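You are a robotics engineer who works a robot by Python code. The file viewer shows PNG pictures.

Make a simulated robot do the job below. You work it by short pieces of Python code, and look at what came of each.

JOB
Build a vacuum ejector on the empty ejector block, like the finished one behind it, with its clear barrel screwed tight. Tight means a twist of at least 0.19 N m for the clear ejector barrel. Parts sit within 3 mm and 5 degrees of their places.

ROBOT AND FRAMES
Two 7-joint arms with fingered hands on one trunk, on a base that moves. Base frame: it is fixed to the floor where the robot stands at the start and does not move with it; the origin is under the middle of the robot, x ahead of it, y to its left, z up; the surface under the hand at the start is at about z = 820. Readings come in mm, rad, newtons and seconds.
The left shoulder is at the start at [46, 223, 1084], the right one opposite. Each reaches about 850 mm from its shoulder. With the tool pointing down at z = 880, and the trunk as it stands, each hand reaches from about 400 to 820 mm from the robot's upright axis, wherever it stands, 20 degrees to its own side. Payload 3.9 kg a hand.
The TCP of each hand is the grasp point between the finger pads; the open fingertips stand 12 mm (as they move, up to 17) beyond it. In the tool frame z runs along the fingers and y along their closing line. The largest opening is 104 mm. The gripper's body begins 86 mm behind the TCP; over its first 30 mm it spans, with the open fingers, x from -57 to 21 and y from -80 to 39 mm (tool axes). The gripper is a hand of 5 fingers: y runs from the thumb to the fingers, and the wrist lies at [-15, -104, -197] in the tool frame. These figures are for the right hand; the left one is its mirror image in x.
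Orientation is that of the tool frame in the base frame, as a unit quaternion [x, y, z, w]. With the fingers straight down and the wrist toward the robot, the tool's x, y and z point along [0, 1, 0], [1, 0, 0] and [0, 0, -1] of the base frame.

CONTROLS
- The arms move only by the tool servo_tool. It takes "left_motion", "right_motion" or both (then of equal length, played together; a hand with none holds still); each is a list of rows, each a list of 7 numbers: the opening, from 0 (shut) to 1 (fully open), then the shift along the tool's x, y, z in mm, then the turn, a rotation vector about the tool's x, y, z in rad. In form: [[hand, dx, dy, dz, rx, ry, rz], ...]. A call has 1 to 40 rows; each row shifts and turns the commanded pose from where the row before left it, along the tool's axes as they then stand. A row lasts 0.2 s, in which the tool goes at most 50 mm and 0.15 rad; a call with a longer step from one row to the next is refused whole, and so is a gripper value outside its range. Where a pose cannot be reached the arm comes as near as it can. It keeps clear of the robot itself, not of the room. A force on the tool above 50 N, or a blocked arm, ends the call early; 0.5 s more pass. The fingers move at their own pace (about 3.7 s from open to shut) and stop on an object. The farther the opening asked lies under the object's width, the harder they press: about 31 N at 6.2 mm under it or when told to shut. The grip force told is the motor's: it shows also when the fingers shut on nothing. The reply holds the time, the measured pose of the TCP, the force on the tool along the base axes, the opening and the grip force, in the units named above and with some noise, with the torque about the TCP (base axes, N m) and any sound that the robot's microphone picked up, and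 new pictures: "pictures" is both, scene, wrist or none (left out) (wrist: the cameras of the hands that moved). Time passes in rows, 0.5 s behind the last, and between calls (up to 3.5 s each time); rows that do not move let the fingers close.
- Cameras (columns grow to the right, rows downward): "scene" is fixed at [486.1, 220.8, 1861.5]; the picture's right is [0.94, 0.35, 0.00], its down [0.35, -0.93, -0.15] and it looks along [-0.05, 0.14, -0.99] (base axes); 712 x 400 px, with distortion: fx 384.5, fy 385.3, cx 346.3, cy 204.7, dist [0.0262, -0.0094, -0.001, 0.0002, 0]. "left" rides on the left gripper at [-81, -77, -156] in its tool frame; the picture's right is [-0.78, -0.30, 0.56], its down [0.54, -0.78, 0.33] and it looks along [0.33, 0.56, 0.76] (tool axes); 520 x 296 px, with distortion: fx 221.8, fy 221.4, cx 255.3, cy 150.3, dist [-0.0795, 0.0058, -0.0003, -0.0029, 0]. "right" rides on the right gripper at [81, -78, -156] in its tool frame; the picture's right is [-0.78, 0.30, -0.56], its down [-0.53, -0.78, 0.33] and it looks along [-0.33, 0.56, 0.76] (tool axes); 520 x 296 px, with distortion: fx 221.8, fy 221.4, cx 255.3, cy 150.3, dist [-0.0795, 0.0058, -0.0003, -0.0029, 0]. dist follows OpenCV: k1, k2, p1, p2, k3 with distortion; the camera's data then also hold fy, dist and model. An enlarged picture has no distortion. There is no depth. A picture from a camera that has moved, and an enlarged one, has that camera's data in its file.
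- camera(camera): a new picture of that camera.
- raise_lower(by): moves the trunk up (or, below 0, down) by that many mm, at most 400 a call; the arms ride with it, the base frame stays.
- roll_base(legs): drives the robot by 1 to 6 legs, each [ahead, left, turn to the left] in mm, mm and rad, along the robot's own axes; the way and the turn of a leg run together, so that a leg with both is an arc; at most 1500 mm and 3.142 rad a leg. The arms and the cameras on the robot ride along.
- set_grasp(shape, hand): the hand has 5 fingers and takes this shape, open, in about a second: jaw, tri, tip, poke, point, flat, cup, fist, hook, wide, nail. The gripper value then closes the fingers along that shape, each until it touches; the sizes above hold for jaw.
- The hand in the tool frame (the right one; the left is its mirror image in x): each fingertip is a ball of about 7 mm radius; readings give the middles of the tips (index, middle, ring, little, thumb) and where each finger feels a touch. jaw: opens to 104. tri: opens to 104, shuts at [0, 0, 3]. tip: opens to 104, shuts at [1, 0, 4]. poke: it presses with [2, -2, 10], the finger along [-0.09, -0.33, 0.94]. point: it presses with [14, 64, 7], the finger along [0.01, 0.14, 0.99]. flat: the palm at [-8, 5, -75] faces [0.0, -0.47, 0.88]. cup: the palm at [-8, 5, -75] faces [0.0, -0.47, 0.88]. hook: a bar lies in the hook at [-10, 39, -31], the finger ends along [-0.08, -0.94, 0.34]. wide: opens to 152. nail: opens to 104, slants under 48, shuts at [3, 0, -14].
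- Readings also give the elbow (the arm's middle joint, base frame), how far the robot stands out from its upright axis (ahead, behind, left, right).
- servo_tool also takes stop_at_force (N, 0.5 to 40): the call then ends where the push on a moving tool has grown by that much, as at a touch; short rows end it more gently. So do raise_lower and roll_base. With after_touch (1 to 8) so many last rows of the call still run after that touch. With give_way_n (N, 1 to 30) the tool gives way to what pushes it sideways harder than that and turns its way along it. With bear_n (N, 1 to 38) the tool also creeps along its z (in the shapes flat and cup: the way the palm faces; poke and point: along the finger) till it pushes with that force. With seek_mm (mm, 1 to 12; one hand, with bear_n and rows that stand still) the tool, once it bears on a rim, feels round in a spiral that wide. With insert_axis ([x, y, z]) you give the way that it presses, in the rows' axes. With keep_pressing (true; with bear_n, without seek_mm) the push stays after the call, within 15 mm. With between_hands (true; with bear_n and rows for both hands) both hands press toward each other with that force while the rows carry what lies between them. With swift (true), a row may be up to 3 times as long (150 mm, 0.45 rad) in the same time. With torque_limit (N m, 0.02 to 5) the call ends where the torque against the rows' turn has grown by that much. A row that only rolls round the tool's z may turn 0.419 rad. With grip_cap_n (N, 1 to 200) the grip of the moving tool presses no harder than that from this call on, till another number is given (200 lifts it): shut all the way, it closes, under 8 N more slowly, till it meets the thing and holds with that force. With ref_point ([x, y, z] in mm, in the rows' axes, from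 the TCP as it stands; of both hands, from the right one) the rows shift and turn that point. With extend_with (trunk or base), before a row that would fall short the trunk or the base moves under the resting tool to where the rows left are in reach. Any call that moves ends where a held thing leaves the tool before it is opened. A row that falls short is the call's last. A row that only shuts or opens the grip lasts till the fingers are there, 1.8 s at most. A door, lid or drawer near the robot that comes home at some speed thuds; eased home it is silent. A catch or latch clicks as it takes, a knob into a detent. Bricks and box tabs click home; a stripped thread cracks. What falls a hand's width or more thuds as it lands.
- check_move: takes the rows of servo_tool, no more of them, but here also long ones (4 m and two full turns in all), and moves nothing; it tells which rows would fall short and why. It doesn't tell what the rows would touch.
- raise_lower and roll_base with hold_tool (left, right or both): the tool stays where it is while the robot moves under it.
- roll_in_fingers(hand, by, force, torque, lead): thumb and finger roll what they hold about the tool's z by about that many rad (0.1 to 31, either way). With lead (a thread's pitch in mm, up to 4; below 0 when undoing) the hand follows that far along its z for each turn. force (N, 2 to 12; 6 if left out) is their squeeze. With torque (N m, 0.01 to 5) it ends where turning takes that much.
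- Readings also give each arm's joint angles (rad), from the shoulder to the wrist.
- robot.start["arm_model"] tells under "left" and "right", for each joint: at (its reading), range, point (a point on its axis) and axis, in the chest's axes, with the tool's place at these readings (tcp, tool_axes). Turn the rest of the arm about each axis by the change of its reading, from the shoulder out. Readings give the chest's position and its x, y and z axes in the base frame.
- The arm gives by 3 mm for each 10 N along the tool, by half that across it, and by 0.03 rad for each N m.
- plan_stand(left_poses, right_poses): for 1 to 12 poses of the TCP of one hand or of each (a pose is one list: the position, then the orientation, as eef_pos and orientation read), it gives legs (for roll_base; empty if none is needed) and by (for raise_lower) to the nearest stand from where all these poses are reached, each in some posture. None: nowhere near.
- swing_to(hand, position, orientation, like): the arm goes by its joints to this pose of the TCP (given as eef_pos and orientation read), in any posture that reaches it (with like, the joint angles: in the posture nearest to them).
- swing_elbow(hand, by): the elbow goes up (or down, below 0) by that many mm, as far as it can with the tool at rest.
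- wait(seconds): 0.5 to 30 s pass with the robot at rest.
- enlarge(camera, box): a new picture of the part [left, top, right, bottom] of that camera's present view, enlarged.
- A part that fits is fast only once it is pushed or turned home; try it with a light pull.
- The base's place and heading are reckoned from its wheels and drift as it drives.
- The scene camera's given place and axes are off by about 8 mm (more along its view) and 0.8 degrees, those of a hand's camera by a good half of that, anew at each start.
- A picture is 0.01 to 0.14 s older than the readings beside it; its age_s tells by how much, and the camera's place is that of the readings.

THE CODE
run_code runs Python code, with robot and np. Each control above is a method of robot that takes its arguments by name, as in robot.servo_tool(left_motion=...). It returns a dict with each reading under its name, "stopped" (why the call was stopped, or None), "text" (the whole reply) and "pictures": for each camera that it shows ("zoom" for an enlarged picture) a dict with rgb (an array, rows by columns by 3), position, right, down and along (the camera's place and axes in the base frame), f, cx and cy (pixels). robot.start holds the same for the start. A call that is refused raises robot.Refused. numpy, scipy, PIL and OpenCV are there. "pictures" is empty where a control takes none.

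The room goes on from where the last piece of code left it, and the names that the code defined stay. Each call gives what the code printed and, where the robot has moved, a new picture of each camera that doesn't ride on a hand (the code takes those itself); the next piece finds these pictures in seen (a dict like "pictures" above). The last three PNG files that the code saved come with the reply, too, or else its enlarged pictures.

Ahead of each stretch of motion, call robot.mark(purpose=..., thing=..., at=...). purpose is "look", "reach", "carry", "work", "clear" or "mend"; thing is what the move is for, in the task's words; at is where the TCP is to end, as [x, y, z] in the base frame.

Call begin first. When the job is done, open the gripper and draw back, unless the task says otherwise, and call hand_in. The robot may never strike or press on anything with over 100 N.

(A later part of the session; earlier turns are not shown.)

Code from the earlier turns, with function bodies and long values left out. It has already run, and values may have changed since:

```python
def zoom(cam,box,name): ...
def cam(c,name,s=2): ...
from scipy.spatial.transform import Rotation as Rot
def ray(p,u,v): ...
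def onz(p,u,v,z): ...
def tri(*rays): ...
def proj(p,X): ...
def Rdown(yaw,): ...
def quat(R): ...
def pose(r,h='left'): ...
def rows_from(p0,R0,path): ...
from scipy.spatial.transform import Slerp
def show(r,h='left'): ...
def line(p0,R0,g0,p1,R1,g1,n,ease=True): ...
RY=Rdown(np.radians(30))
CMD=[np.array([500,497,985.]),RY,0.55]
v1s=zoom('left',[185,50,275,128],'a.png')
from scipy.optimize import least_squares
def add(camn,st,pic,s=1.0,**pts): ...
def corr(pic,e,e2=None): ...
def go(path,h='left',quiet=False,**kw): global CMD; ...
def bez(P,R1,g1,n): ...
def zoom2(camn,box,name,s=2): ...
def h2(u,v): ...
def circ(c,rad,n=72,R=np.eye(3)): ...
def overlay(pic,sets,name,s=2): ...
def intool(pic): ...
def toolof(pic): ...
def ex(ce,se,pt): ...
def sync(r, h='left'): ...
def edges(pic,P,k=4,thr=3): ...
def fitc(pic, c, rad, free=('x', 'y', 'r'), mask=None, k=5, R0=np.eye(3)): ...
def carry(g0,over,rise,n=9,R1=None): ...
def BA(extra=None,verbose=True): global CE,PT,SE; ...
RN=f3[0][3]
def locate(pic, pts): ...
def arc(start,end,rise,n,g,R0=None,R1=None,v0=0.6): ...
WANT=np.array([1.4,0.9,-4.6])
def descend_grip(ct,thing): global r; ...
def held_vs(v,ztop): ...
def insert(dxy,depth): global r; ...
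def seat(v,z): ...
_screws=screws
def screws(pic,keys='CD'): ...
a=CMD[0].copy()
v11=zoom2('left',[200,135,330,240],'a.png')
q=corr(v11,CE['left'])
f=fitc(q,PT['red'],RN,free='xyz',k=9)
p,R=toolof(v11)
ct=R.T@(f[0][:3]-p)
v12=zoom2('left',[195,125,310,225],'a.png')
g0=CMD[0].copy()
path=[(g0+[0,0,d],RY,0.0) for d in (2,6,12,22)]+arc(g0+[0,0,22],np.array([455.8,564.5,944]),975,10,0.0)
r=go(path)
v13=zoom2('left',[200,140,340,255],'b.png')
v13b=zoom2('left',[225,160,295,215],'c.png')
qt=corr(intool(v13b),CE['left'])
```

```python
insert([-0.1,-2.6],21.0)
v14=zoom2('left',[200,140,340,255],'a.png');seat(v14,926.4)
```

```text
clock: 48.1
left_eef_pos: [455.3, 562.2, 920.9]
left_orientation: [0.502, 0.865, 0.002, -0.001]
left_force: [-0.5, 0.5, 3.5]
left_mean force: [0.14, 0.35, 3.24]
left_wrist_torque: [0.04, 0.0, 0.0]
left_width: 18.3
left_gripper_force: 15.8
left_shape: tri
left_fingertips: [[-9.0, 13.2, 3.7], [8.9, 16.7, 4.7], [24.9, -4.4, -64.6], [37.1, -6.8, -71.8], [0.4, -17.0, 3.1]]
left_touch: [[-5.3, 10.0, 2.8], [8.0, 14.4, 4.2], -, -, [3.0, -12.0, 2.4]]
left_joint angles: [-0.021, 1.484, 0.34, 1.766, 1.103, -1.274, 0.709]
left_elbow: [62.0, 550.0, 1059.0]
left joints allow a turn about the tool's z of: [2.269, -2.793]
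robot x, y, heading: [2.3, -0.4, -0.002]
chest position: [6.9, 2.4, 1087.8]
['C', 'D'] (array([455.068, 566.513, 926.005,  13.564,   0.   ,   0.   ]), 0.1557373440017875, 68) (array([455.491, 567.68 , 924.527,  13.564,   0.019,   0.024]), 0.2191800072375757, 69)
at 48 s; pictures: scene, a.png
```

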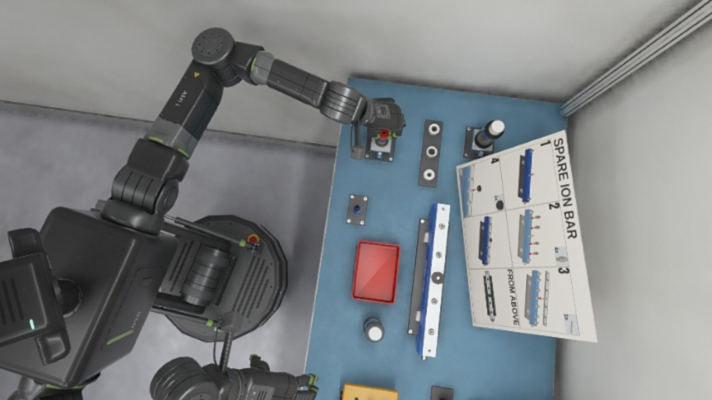

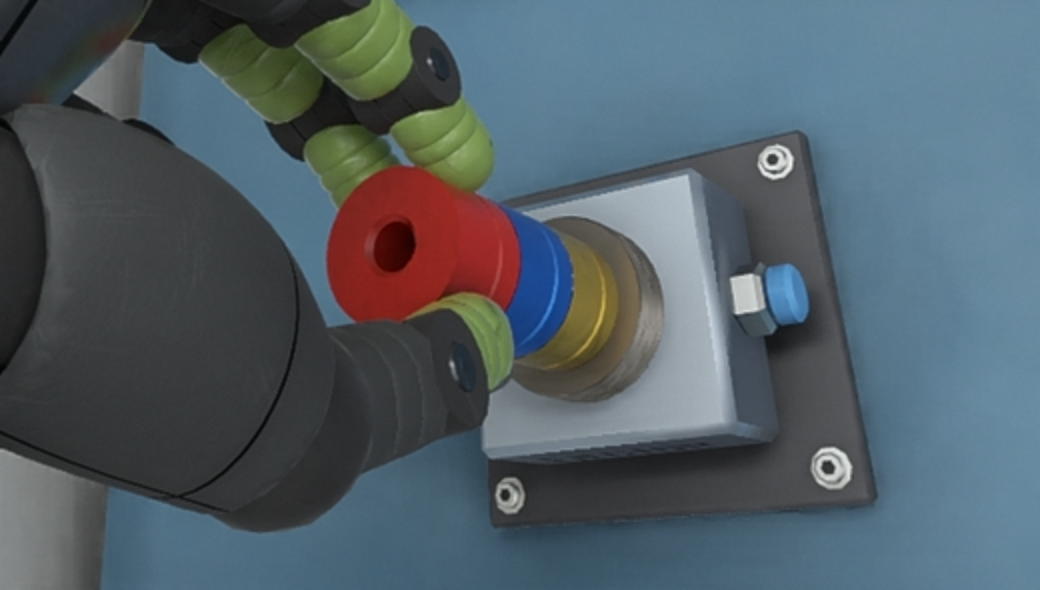

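```python
a=CMD[0].copy();print(a)
def chk(path):
    t=robot.check_move(left_motion=rows_from(CMD[0],CMD[1],path))['text'];return t.split('\nleft fingertips')[0]
for yb in (-30,-45,-55):
    RB=Rdown(np.radians(yb))
    path=[(a+[0,0,30],RY,.5),([598,100,960],RB,.5),([598,100,916],RB,.5)]
    print(yb,chk(path))
RB=Rdown(np.radians(-50))
base=[(a+[0,0,30],RY,.5),([598,100,960],RB,.5),([598,100,916],RB,.5),([598,100,960],RB,.5)]
for ys in (60,90,110,125):
    RS=Rdown(np.radians(ys))
    path=base+[([455,566,1035],RS,.5),([455,566,960],RS,.5)]
    print(ys,chk(path))
    for ye in (-50,-70,-90):
        print('  ',ye,chk(path+[([455,566,960],RY,.5),([455,566,958],Rdown(np.radians(ye)),.5)]))
sb=zoom2('scene',[350,310,398,348],'a.png')
```

```text
[455.9 562.5 919.2]
-30 every row is in reach
-45 every row is in reach
-55 every row is in reach
60 every row is in reach
   -50 every row is in reach
   -70 every row is in reach
   -90 every row is in reach
90 every row is in reach
   -50 every row is in reach
   -70 every row is in reach
   -90 every row is in reach
110 every row is in reach
   -50 every row is in reach
   -70 every row is in reach
   -90 every row is in reach
125 every row is in reach
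   -50 every row is in reach
   -70 every row is in reach
   -90 every row is in reach
at 48 s; pictures: scene, a.png
```

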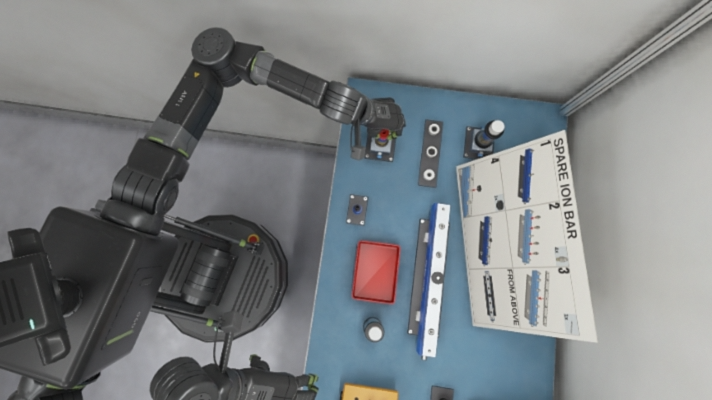

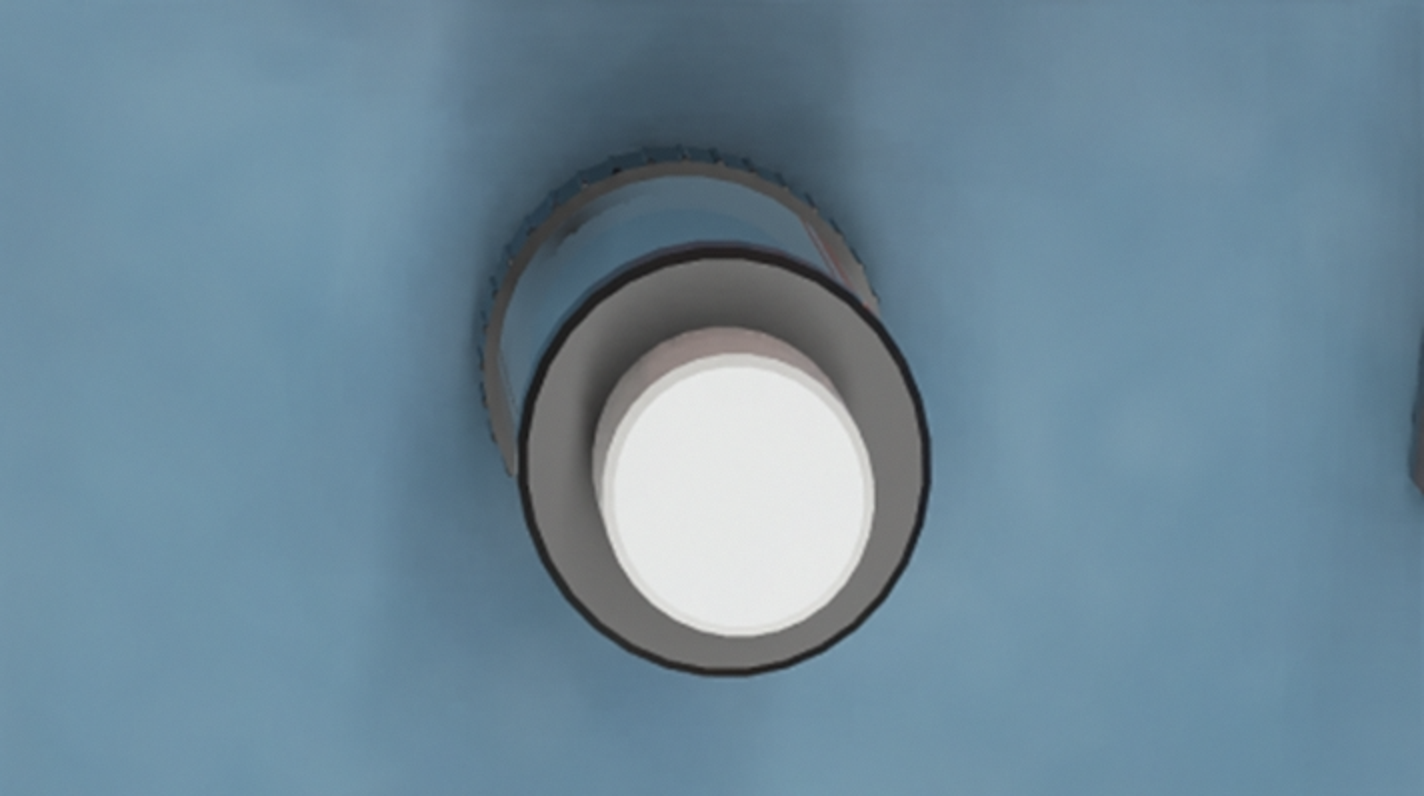

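```python
def curve(P,R0,R1,g0,g1,n,rot=(0,1),v0=0.0):
    P=[np.array(p,float) for p in P];ts=np.linspace(0,1,400);C=[]
    for s in ts:
        Q=list(P)
        while len(Q)>1: Q=[x+(y-x)*s for x,y in zip(Q,Q[1:])]
        C.append(Q[0])
    C=np.array(C);L=np.r_[0,np.cumsum(np.linalg.norm(np.diff(C,axis=0),axis=1))]
    sl=Slerp([0,1],Rot.from_matrix([R0,R1]));out=[]
    for i in range(1,n+1):
        t=i/n;s=min(1,t*t*(3-2*t)+v0*t*(1-t)**2)
        u=np.clip((t-rot[0])/(rot[1]-rot[0]),0,1);u=0.5*u+0.5*u*u*(3-2*u)
        out.append((np.array([np.interp(s*L[-1],L,C[:,j]) for j in range(3)]),sl(u).as_matrix(),g0+(g1-g0)*t))
    return out
a=CMD[0].copy()
robot.mark(purpose='clear',thing='red nozzle',at=(a+[0,0,26]).round(1).tolist())
r=go([(a,RY,0.42)],quiet=True);print(r['left_width'],r['left_force'],r['left_eef_pos'],a)
v15=zoom2('left',[200,140,340,255],'b.png');seat(v15,926.4)
RB=Rdown(np.radians(-48))
robot.mark(purpose='reach',thing='clear ejector barrel',at=[598,100,915])
path=[(a+[0,0,z],RY,0.42) for z in (4,13,26)]+curve([a+[0,0,26],a+[0,0,70],[598,100,985],[598,100,947]],RY,RB,.42,.52,17,rot=(0.05,.85),v0=.4)
print(chk(path))
r=go(path)
v16=zoom2('left',[200,130,370,255],'a.png')
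q=corr(v16,CE['left']);print(proj(q,PT['bar'])*2)
```

```text
43.6 [-0.7, 0.0, -0.7] [456.4, 562.2, 919.1] [455.9 562.5 919.2]
['C', 'D'] (array([454.51 , 566.878, 925.4  ,  13.564,   0.   ,   0.   ]), 0.0857595930700322, 67) (array([454.536, 566.973, 925.269,  13.564,   0.003,   0.002]), 0.06939018096432421, 67)
every row is in reach
clock: 54.6
left_eef_pos: [596.6, 100.0, 948.9]
left_orientation: [0.934, 0.357, 0.001, 0.001]
left_force: [-0.2, -0.2, -0.5]
left_wrist_torque: [-0.04, -0.02, -0.03]
left_width: 53.1
left_gripper_force: 0.1
left_shape: tri
left_fingertips: [[-9.1, 33.9, 4.3], [7.6, 33.8, 4.3], [25.1, -6.9, -55.5], [35.8, -7.7, -61.6], [0.3, -35.2, 3.2]]
left_joint angles: [-1.068, 2.555, 1.182, 1.471, 1.929, -0.791, -0.052]
left_elbow: [312.6, 385.1, 1178.2]
left joints allow a turn about the tool's z of: [0.175, -0.524]
robot x, y, heading: [2.3, -0.4, -0.002]
chest position: [9.2, 0.4, 1088.1]
[[424.201 297.619]]
at 55 s; pictures: scene, b.png, a.png
```

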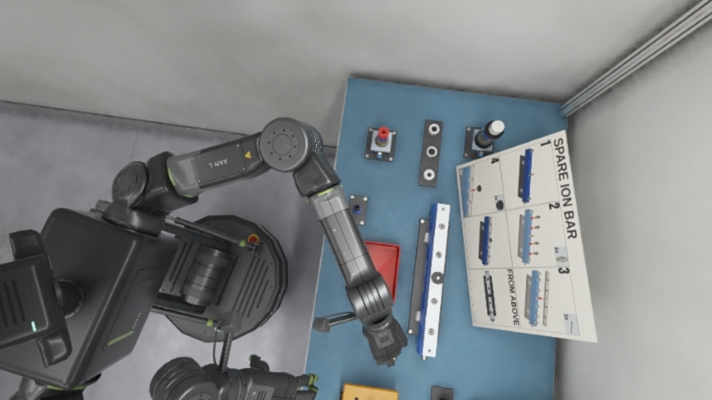

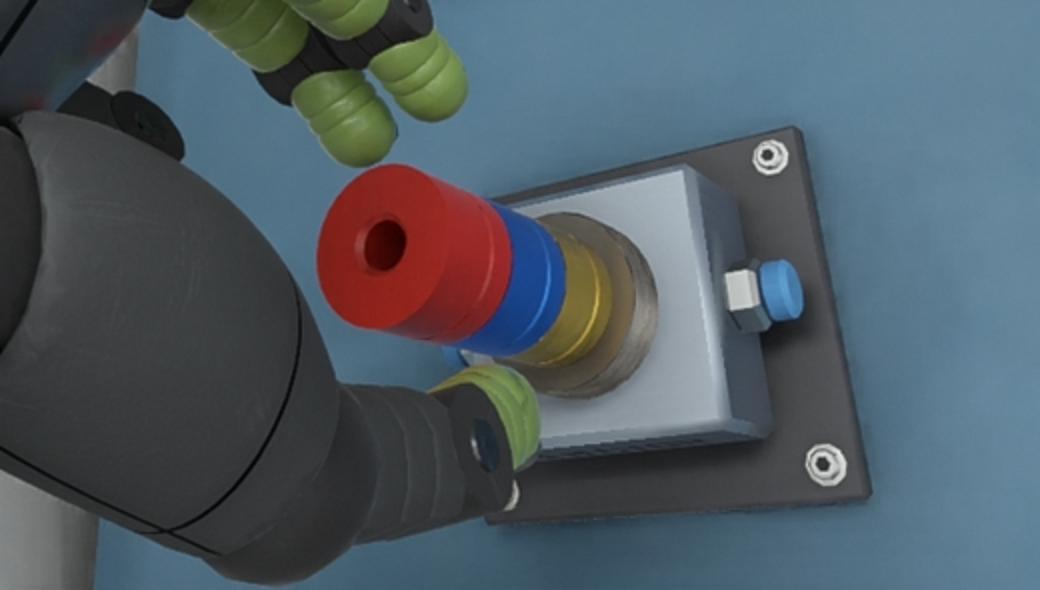

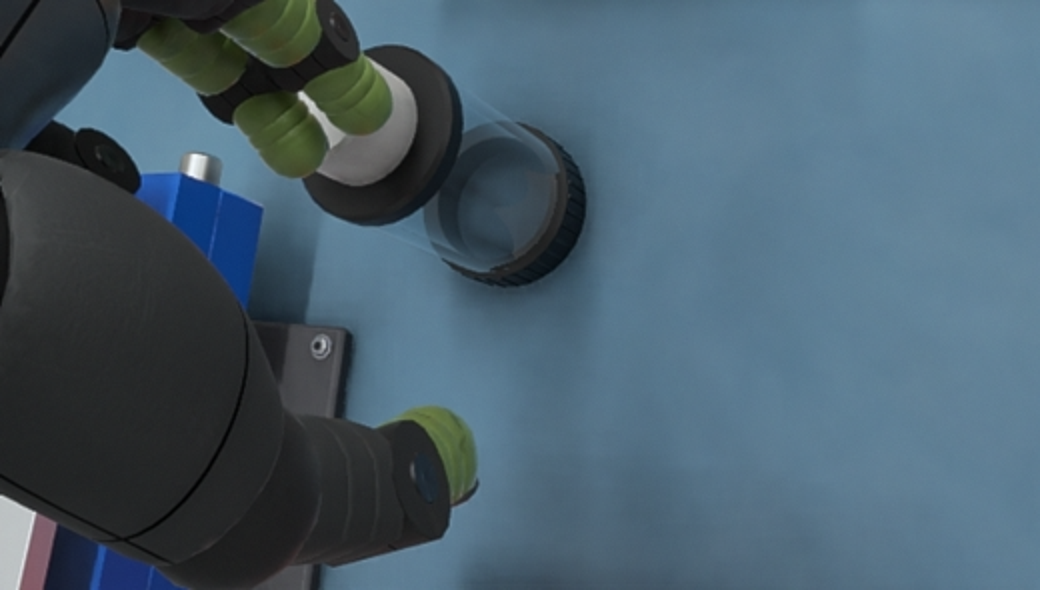

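```python
print({k:x for k,x in v16.items() if k!='rgb'})
print('I2 pred',proj(q,PT['I2'])*2)
print('bottom',onz(q,*h2(512,208),821),'cap',onz(q,*h2(376,130),901))
pl16=cam('left','a.png')
sb2=zoom2('scene',[330,290,450,380],'b.png')
qs=corr(sb2,CE['scene'],SE['S']);print(proj(qs,np.array([PT['bar'],PT['bar']-[0,0,102]]))*2)
print(r['text'])
```

```text
{'position': array([ 484.3,  101.1, 1103.4]), 'right': array([-0.775, -0.297, -0.558]), 'down': array([-0.119,  0.936, -0.332]), 'along': array([ 0.621, -0.191, -0.76 ]), 'f': 501.3, 'cx': 187.6, 'cy': 46.9, 'age_s': 0.022}
I2 pred [[315.648 345.299]]
bottom [643.233  63.821 821.   ] cap [641.226  63.665 901.   ]
[[581.352 386.397]
 [555.603 324.84 ]]
clock: 54.6
left_eef_pos: [596.6, 100.0, 948.9]
left_orientation: [0.934, 0.357, 0.001, 0.001]
left_force: [-0.2, -0.2, -0.5]
left_wrist_torque: [-0.04, -0.02, -0.03]
left_width: 53.1
left_gripper_force: 0.1
left_shape: tri
left_fingertips: [[-9.1, 33.9, 4.3], [7.6, 33.8, 4.3], [25.1, -6.9, -55.5], [35.8, -7.7, -61.6], [0.3, -35.2, 3.2]]
left_joint angles: [-1.068, 2.555, 1.182, 1.471, 1.929, -0.791, -0.052]
left_elbow: [312.6, 385.1, 1178.2]
right_eef_pos: [437.7, 3.3, 1094.3]
right_orientation: [0.706, 0.708, -0.002, -0.001]
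right_force: [0.1, -0.3, -0.3]
right_wrist_torque: [-0.01, -0.01, 0.02]
right_width: 103.5
right_gripper_force: 0.1
right_shape: jaw
right_fingertips: [[5.9, 57.9, 3.6], [-10.7, 59.1, 4.1], [-27.8, 58.2, -0.3], [-42.2, 57.4, -19.0], [0.6, -58.5, 2.5]]
right_joint angles: [1.998, 0.278, -1.189, 1.848, -1.829, 1.923, -1.681]
right_elbow: [351.1, -294.0, 1184.6]
left joints allow a turn about the tool's z of: [0.175, -0.524]
trunk travel left (down, up): [-205.0, 187.0]
robot x, y, heading: [2.3, -0.4, -0.002]
stands out: [658.0, 413.0, 468.0, 359.0]
chest position: [9.2, 0.4, 1088.1]
chest axes: [[0.9918, -0.0001, -0.1281], [0.0, 1.0, -0.0007], [0.1281, 0.0007, 0.9918]]
at 55 s; pictures: a.png, b.png
```

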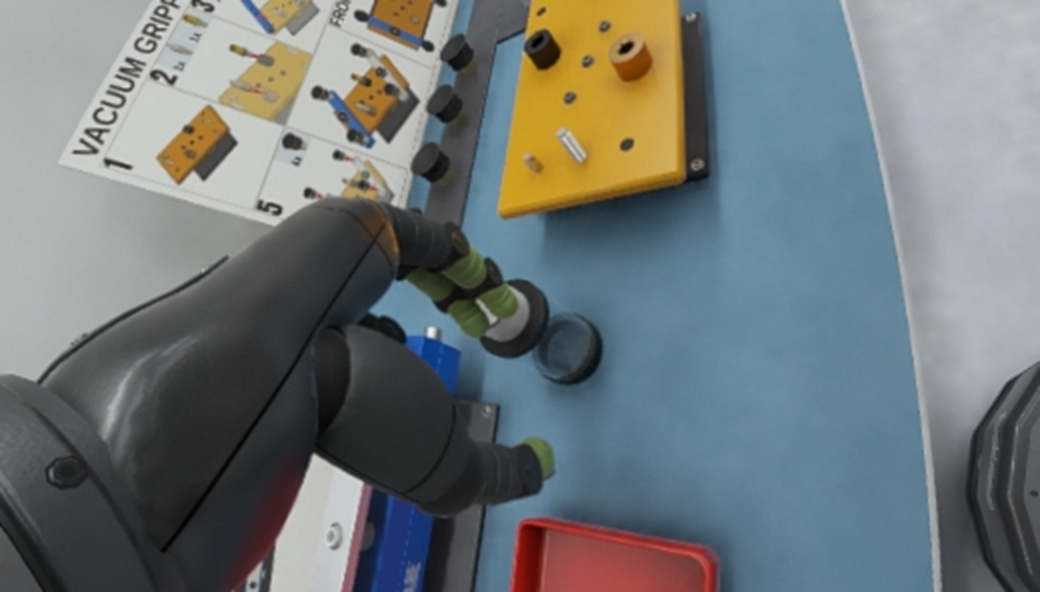

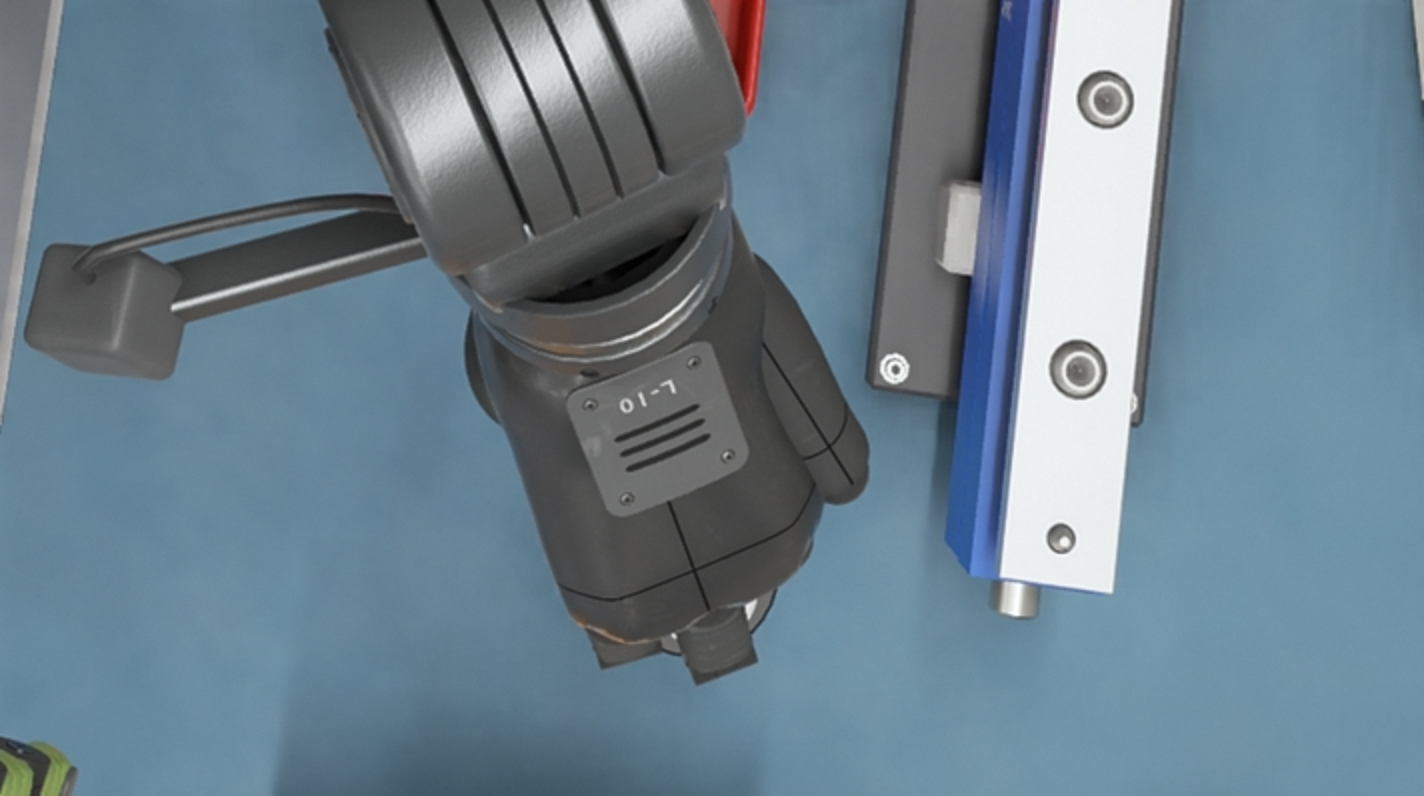

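```python
# barrel dimensions from the earlier scene close-up and the sample
qs=corr(sb,CE['scene'],SE['S'])
print('knob',fitc(qs,np.r_[PT['bar'][:2],922],15,k=12),'cap',fitc(qs,np.r_[PT['bar'][:2],900],23.3,k=12))
v17=zoom2('left',[230,130,315,200],'b.png')
q=corr(v17,CE['left'])
c=np.array([641.8,63.6])
def barrel_sets(top,R=np.eye(3)):
    top=np.array(top,float);dn=-R[:,2]
    return [(circ(top+dn*1,15,R=R),(255,0,0)),(circ(top+dn*20,15,R=R),(255,0,0)),(circ(top+dn*21,23.3,R=R),(0,255,0)),(circ(top+dn*28,23.3,R=R),(0,255,0)),(circ(top+dn*90,24,R=R),(255,255,0)),(circ(top+dn*102,24,R=R),(0,255,255))]
overlay(q,barrel_sets(np.r_[c,922]),'a.png',3)
overlay(corr(v1s,CE['left'],SE['L1']),barrel_sets(PT['stop']),'c.png',3)
sync(r)
for yb in (-48,-55,-62):
    print(yb,chk([([642,64,948],Rdown(np.radians(yb)),.5),([642,64,914],Rdown(np.radians(yb)),.5),([642,64,960],Rdown(np.radians(yb)),.5)]))
```

```text
knob (array([598.052,  99.835, 922.   ,  15.089,   0.   ,   0.   ]), 0.08221421054599612, 72) cap (array([598.692,  99.339, 900.   ,  22.863,   0.   ,   0.   ]), 0.5258380097919297, 72)
-48 left hand would fall short: row 1, 2, 3 (row 1: joint 1, 2 at its end (1 is at the shoulder); short by 50.0 mm and 0.0 rad; another posture of the arm reaches the last pose; with extend_with the robot looks for a place from which the rows are in reach)
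-55 left hand would fall short: row 1, 2, 3 (row 1: joint 1, 2 at its end (1 is at the shoulder); short by 50.0 mm and 0.105 rad; another posture of the arm reaches the last pose; with extend_with the robot looks for a place from which the rows are in reach)
-62 left hand would fall short: row 1, 2, 3 (row 1: joint 1, 2 at its end (1 is at the shoulder); short by 51.0 mm and 0.209 rad; another posture of the arm reaches the last pose; with extend_with the robot looks for a place from which the rows are in reach)
at 55 s; pictures: scene, b.png, a.png, c.png
```

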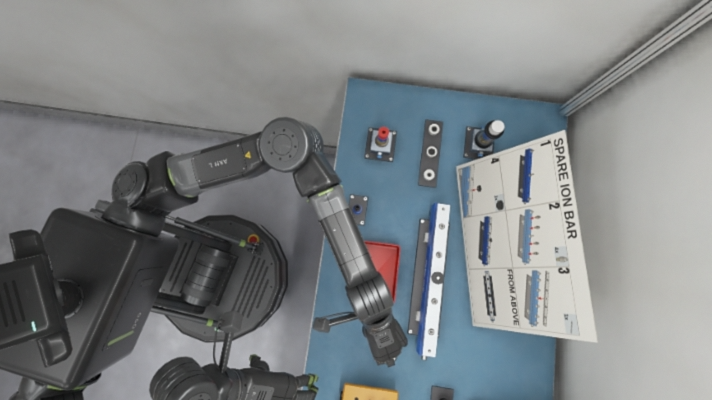

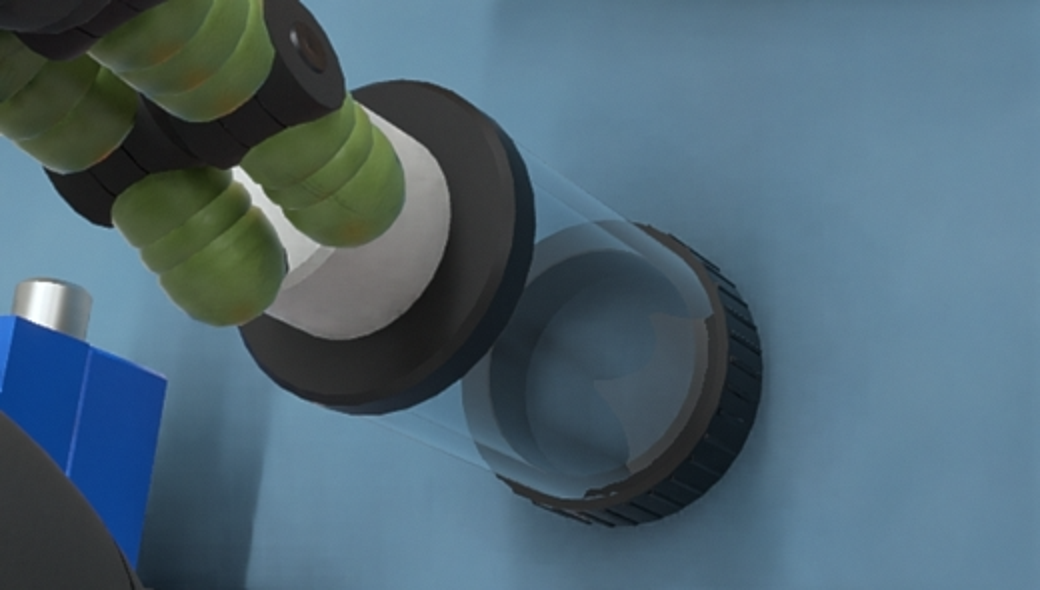

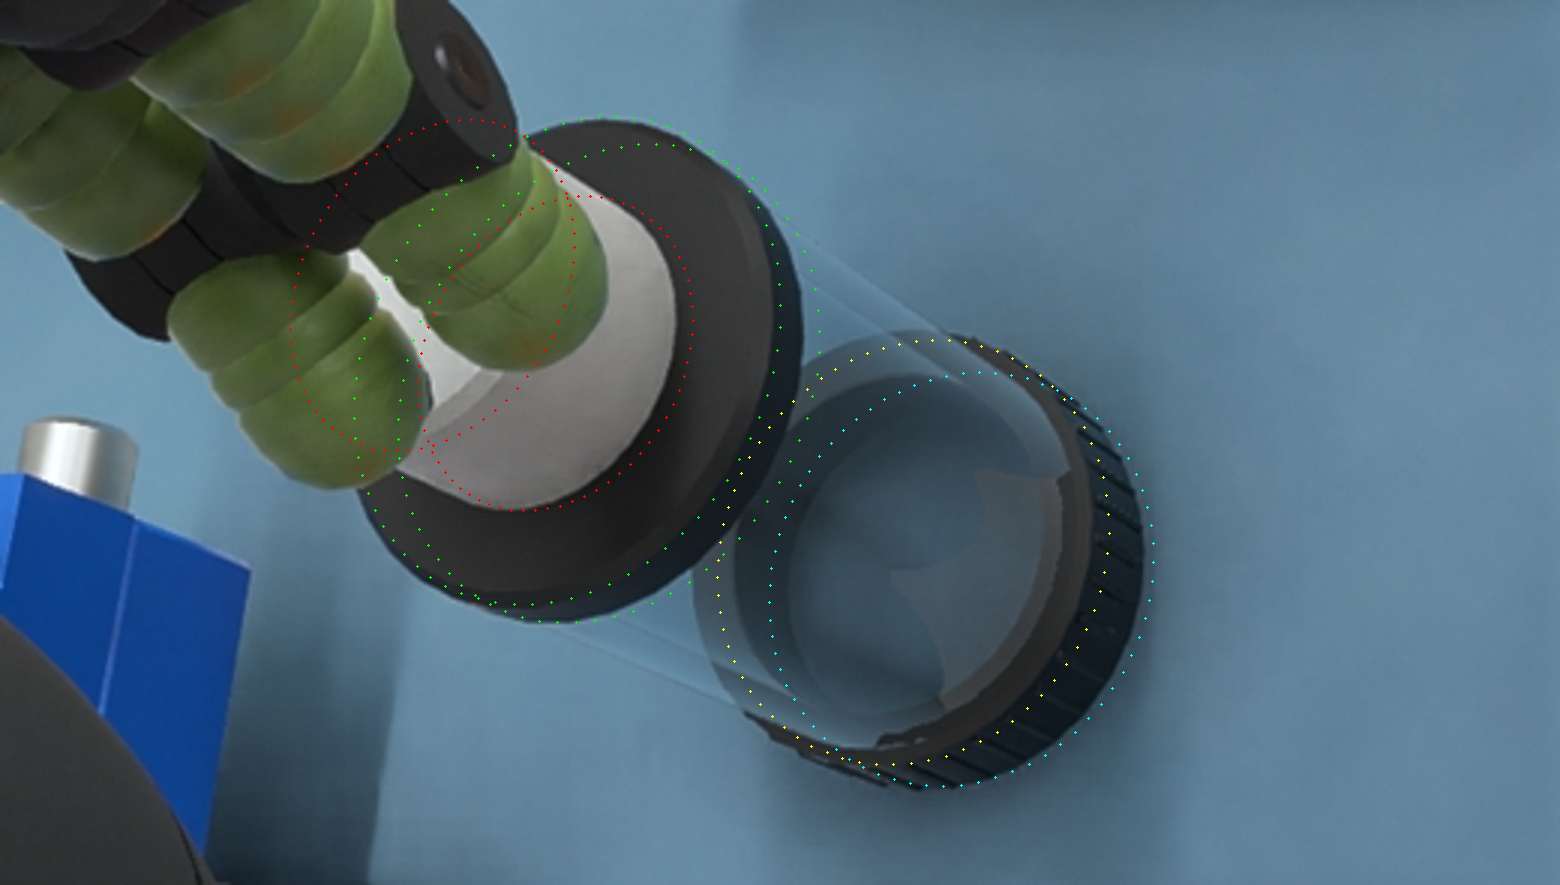

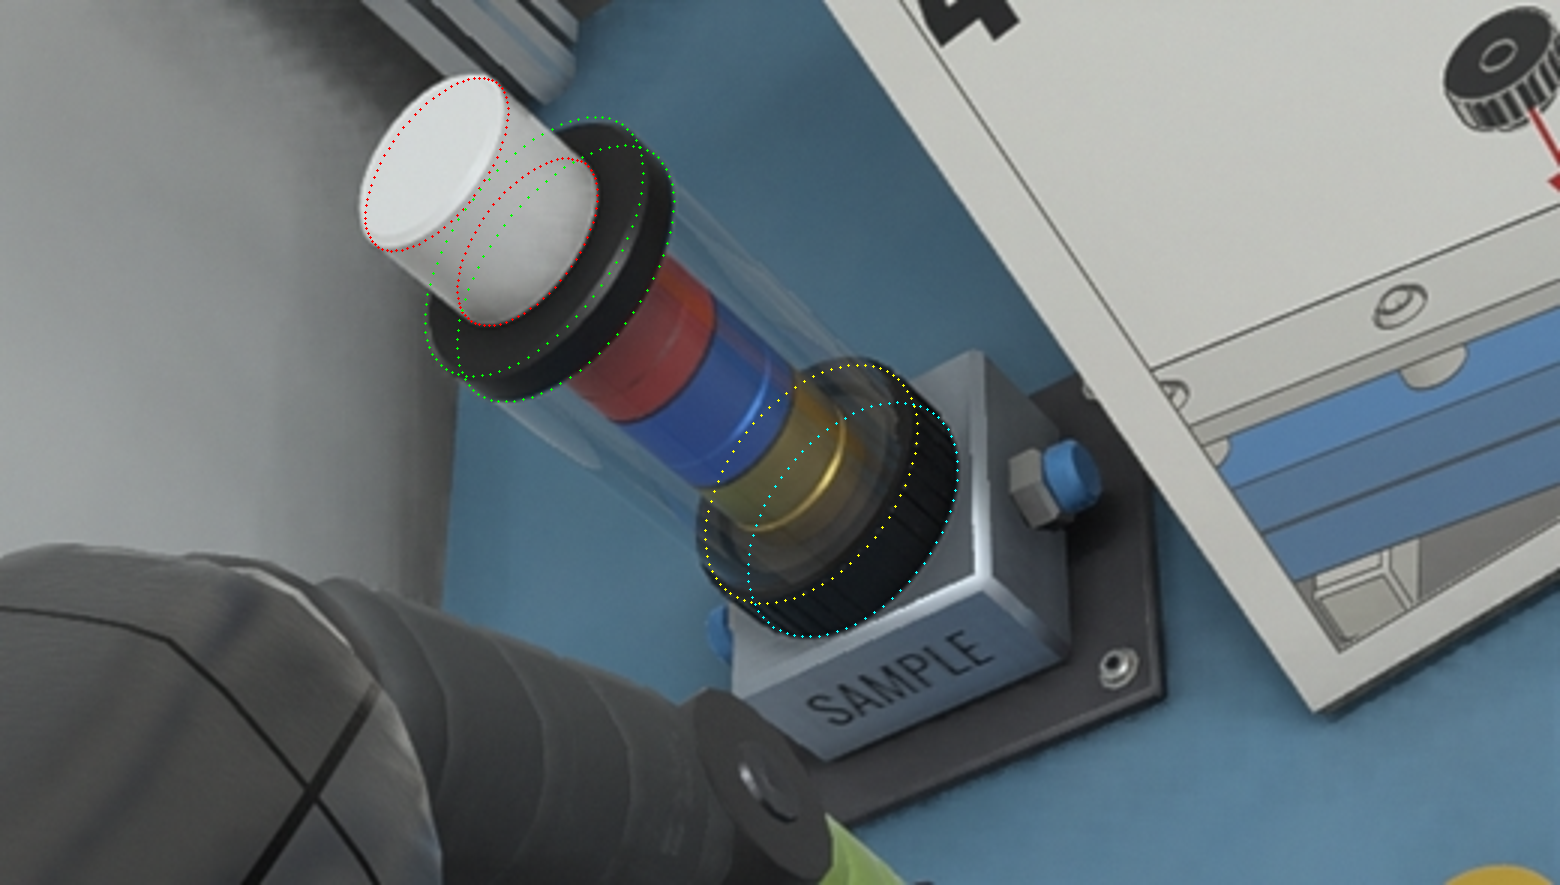

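```python
robot.mark(purpose='reach',thing='clear ejector barrel',at=[644,64,914])
r=robot.roll_base(legs=[[52,-39,0]]);show(r);print(r['stopped'])
v18=zoom2('left',[200,130,370,255],'a.png')
q=corr(v18,CE['left'])
overlay(q,barrel_sets([643.8,64,922]),'a.png',2)
```

```text
clock: 56.2
left_eef_pos: [648.2, 59.3, 948.1]
left_orientation: [0.934, 0.357, 0.001, 0.001]
left_force: [0.0, -0.2, 0.5]
left_wrist_torque: [0.0, -0.01, 0.03]
left_width: 53.1
left_gripper_force: 0.1
left_shape: tri
left_fingertips: [[-9.1, 33.9, 4.3], [7.6, 33.8, 4.3], [25.1, -6.9, -55.5], [35.8, -7.7, -61.6], [0.3, -35.2, 3.2]]
left_joint angles: [-1.066, 2.555, 1.182, 1.473, 1.929, -0.789, -0.049]
left_elbow: [366.4, 350.1, 1180.3]
robot x, y, heading: [53.3, -44.3, 0.004]
chest position: [60.6, -38.8, 1087.0]
None
at 56 s; pictures: scene, a.png
```

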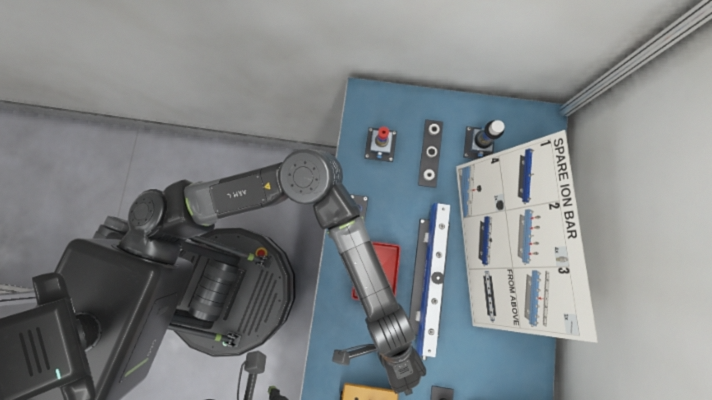

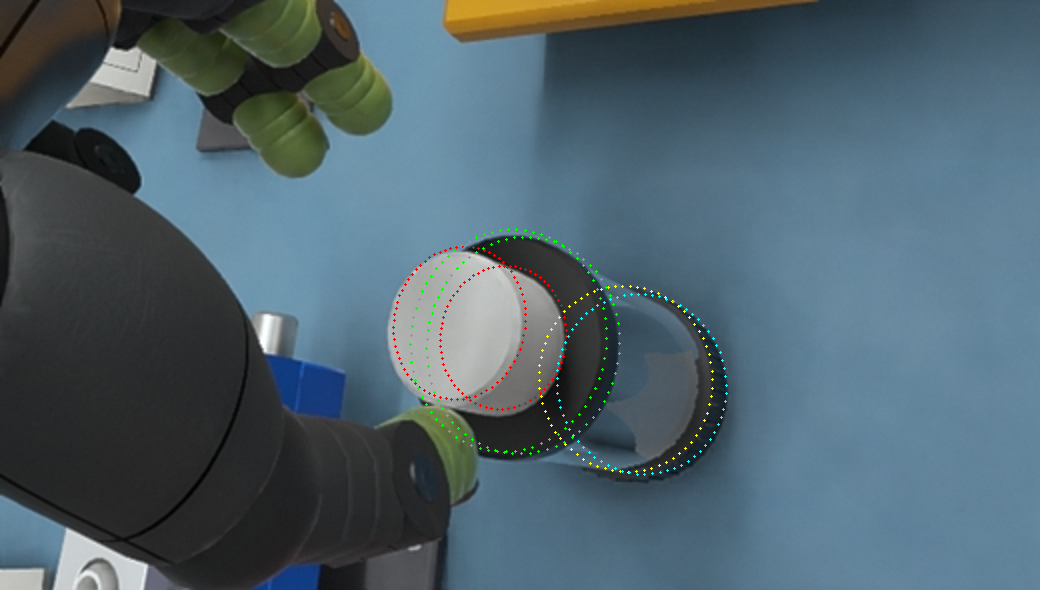

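```python
RINGS=[(1,15.0,-1),(20,15.0,1),(28,23.0,1),(102,24.0,1)]
def fitbar(pic,top,tilt=False,k=7,mask=None,rings=RINGS,R0=np.eye(3)):
    v=np.r_[top,0,0].astype(float);idx=[0,1,2,3,4] if tilt else [0,1,2]
    def model(v):
        R=Rot.from_rotvec([v[3],v[4],0]).as_matrix()@R0
        return [circ(v[:3]-R[:,2]*h,rad,R=R) for h,rad,_ in rings],R
    for kk in (k,3,2):
        M,R=model(v);ax=proj(pic,v[:3]-R[:,2]*50)[0]-proj(pic,v[:3])[0];ax/=np.linalg.norm(ax);EE=[]
        for P,(h,rad,sg) in zip(M,rings):
            E,n,w=edges(pic,P,kk);uv=proj(pic,P);o=uv-uv.mean(0);n=n*np.sign((n*o).sum(1))[:,None]
            w=w&(n@ax*sg>0.05)
            if mask is not None: w&=mask(E)
            EE.append((E,n,w))
        def f(x):
            u=v.copy();u[idx]=x
            return np.concatenate([((proj(pic,P)-E)*n).sum(1)[w] for P,(E,n,w) in zip(model(u)[0],EE)])
        s=least_squares(f,v[idx],loss='cauchy',f_scale=.5,x_scale=np.array([1,1,1,.01,.01])[idx]);v[idx]=s.x
    cs=np.cumsum([0]+[e[2].sum() for e in EE])
    return v,model(v)[1],[(int(b-a),round(float(np.median(s.fun[a:b])),2),round(float(np.median(np.abs(s.fun[a:b]))),2)) for a,b in zip(cs,cs[1:])]
v19=zoom2('left',[240,170,345,240],'b.png')
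q=corr(v19,CE['left'])
fb=fitbar(q,[644.2,65.2,922]);print(fb[0],fb[2]);ft=fitbar(q,fb[0][:3],tilt=True);print(ft[0],ft[2])
overlay(q,barrel_sets(fb[0][:3]),'a.png',3)
p,R=toolof(v19);ct=R.T@(fb[0][:3]-p);print('in tool',ct,p)
q17=corr(v17,CE['left']);f17=fitbar(q17,[643.8,64,922],rings=RINGS[1:]);print(f17[0],f17[2])
qq=corr(v1s,CE['left'],SE['L1']);fs=fitbar(qq,PT['stop']);print('sample',fs[0],fs[2])
```

```text
[641.922  65.385 925.942   0.      0.   ] [(36, 0.07, 0.2), (34, 0.39, 0.39), (33, -0.82, 0.84), (33, 0.01, 0.23)]
[641.955  65.434 925.886  -0.002   0.   ] [(36, 0.07, 0.17), (34, 0.34, 0.34), (33, -0.83, 0.84), (33, 0.02, 0.19)]
in tool [-2.13  -8.591 22.585] [649.165  60.424 948.555]
[641.175  64.392 925.325   0.      0.   ] [(34, 0.24, 0.24), (34, -0.51, 0.51), (34, 0.13, 0.33)]
sample [707.399 661.704 960.285   0.      0.   ] [(36, -1.02, 1.02), (35, -0.16, 0.23), (35, -0.33, 0.43), (35, 0.48, 0.59)]
at 56 s; pictures: b.png, a.png
```

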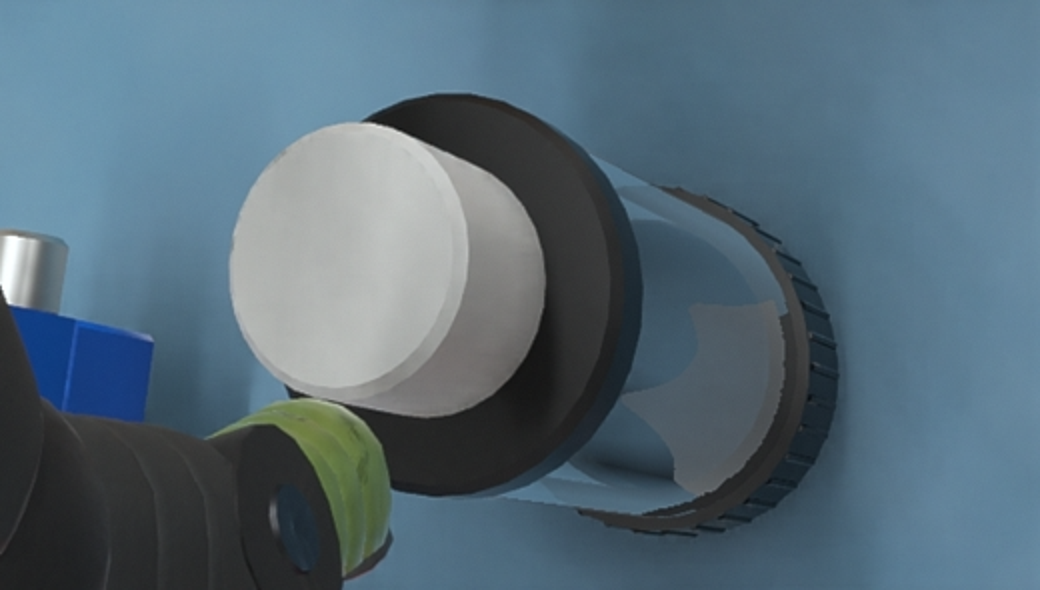

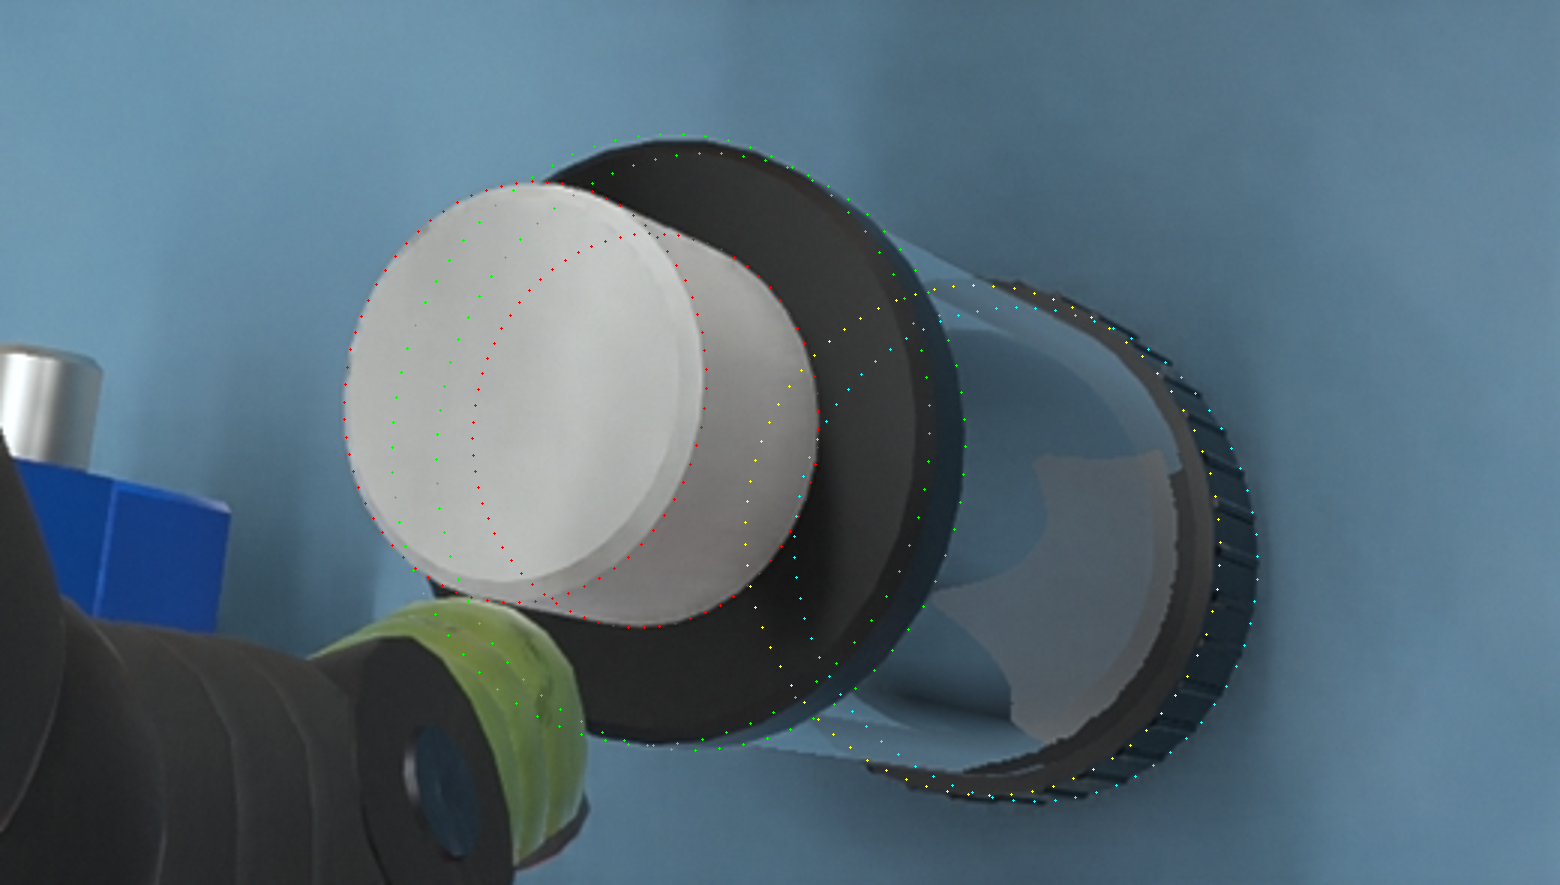

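```python
RINGS=[(1,15.15,-1),(20,15.15,1),(28.5,23.3,1),(103,24.25,1)]
fb=fitbar(q,fb[0][:3]);print(fb[0],fb[2]);ct=R.T@(fb[0][:3]-p);print(ct)
CMD[1]=Rot.from_euler('z',0.003).as_matrix()@RB;RB=CMD[1]
WB=np.array([1.6,0.8,-6.8])
sync(r);tgt=CMD[0]+CMD[1]@(ct-WB);print(tgt)
robot.mark(purpose='reach',thing='clear ejector barrel',at=tgt.round(1).tolist())
path=bez([np.r_[tgt[:2],tgt[2]+24],tgt],CMD[1],0.42,5)
t=chk(path);print(t)
if t.startswith('every'):
    r=go(path,stop_at_force=4)
    v20=zoom2('left',[215,150,335,235],'b.png')
    qt=corr(intool(v20),CE['left']);FL=np.diag([1.,-1,-1])
    f=fitbar(qt,WB,R0=FL,k=9);print(f[0],f[2])
    overlay(qt,barrel_sets(f[0][:3],f[1]),'a.png',2)
```

```text
[641.922  65.385 925.942   0.      0.   ] [(36, 0.07, 0.2), (34, 0.39, 0.39), (33, -0.82, 0.84), (33, 0.01, 0.23)]
[-2.131 -8.591 22.584]
[639.13   63.756 918.716]
every row is in reach
clock: 58.0
left_eef_pos: [639.5, 63.6, 917.5]
left_orientation: [0.934, 0.357, 0.001, 0.001]
left_force: [-0.3, 0.0, 0.1]
left_wrist_torque: [0.0, 0.0, -0.03]
left_width: 43.3
left_gripper_force: 0.1
left_shape: tri
left_fingertips: [[-9.2, 28.7, 4.0], [7.3, 28.7, 3.9], [25.1, -6.9, -55.5], [35.8, -7.7, -61.6], [-0.1, -30.1, 3.1]]
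left_joint angles: [-1.091, 2.531, 1.14, 1.532, 1.88, -0.721, -0.017]
left_elbow: [363.3, 357.1, 1170.8]
left joints allow a turn about the tool's z of: [0.349, -0.524]
robot x, y, heading: [53.1, -44.2, 0.004]
chest position: [60.5, -38.6, 1087.0]
[ 0.926  0.859 -7.445  0.     0.   ] [(36, 0.25, 0.36), (34, 0.48, 0.48), (27, -0.37, 0.4), (33, -0.06, 0.21)]
at 58 s; pictures: scene, b.png, a.png
```

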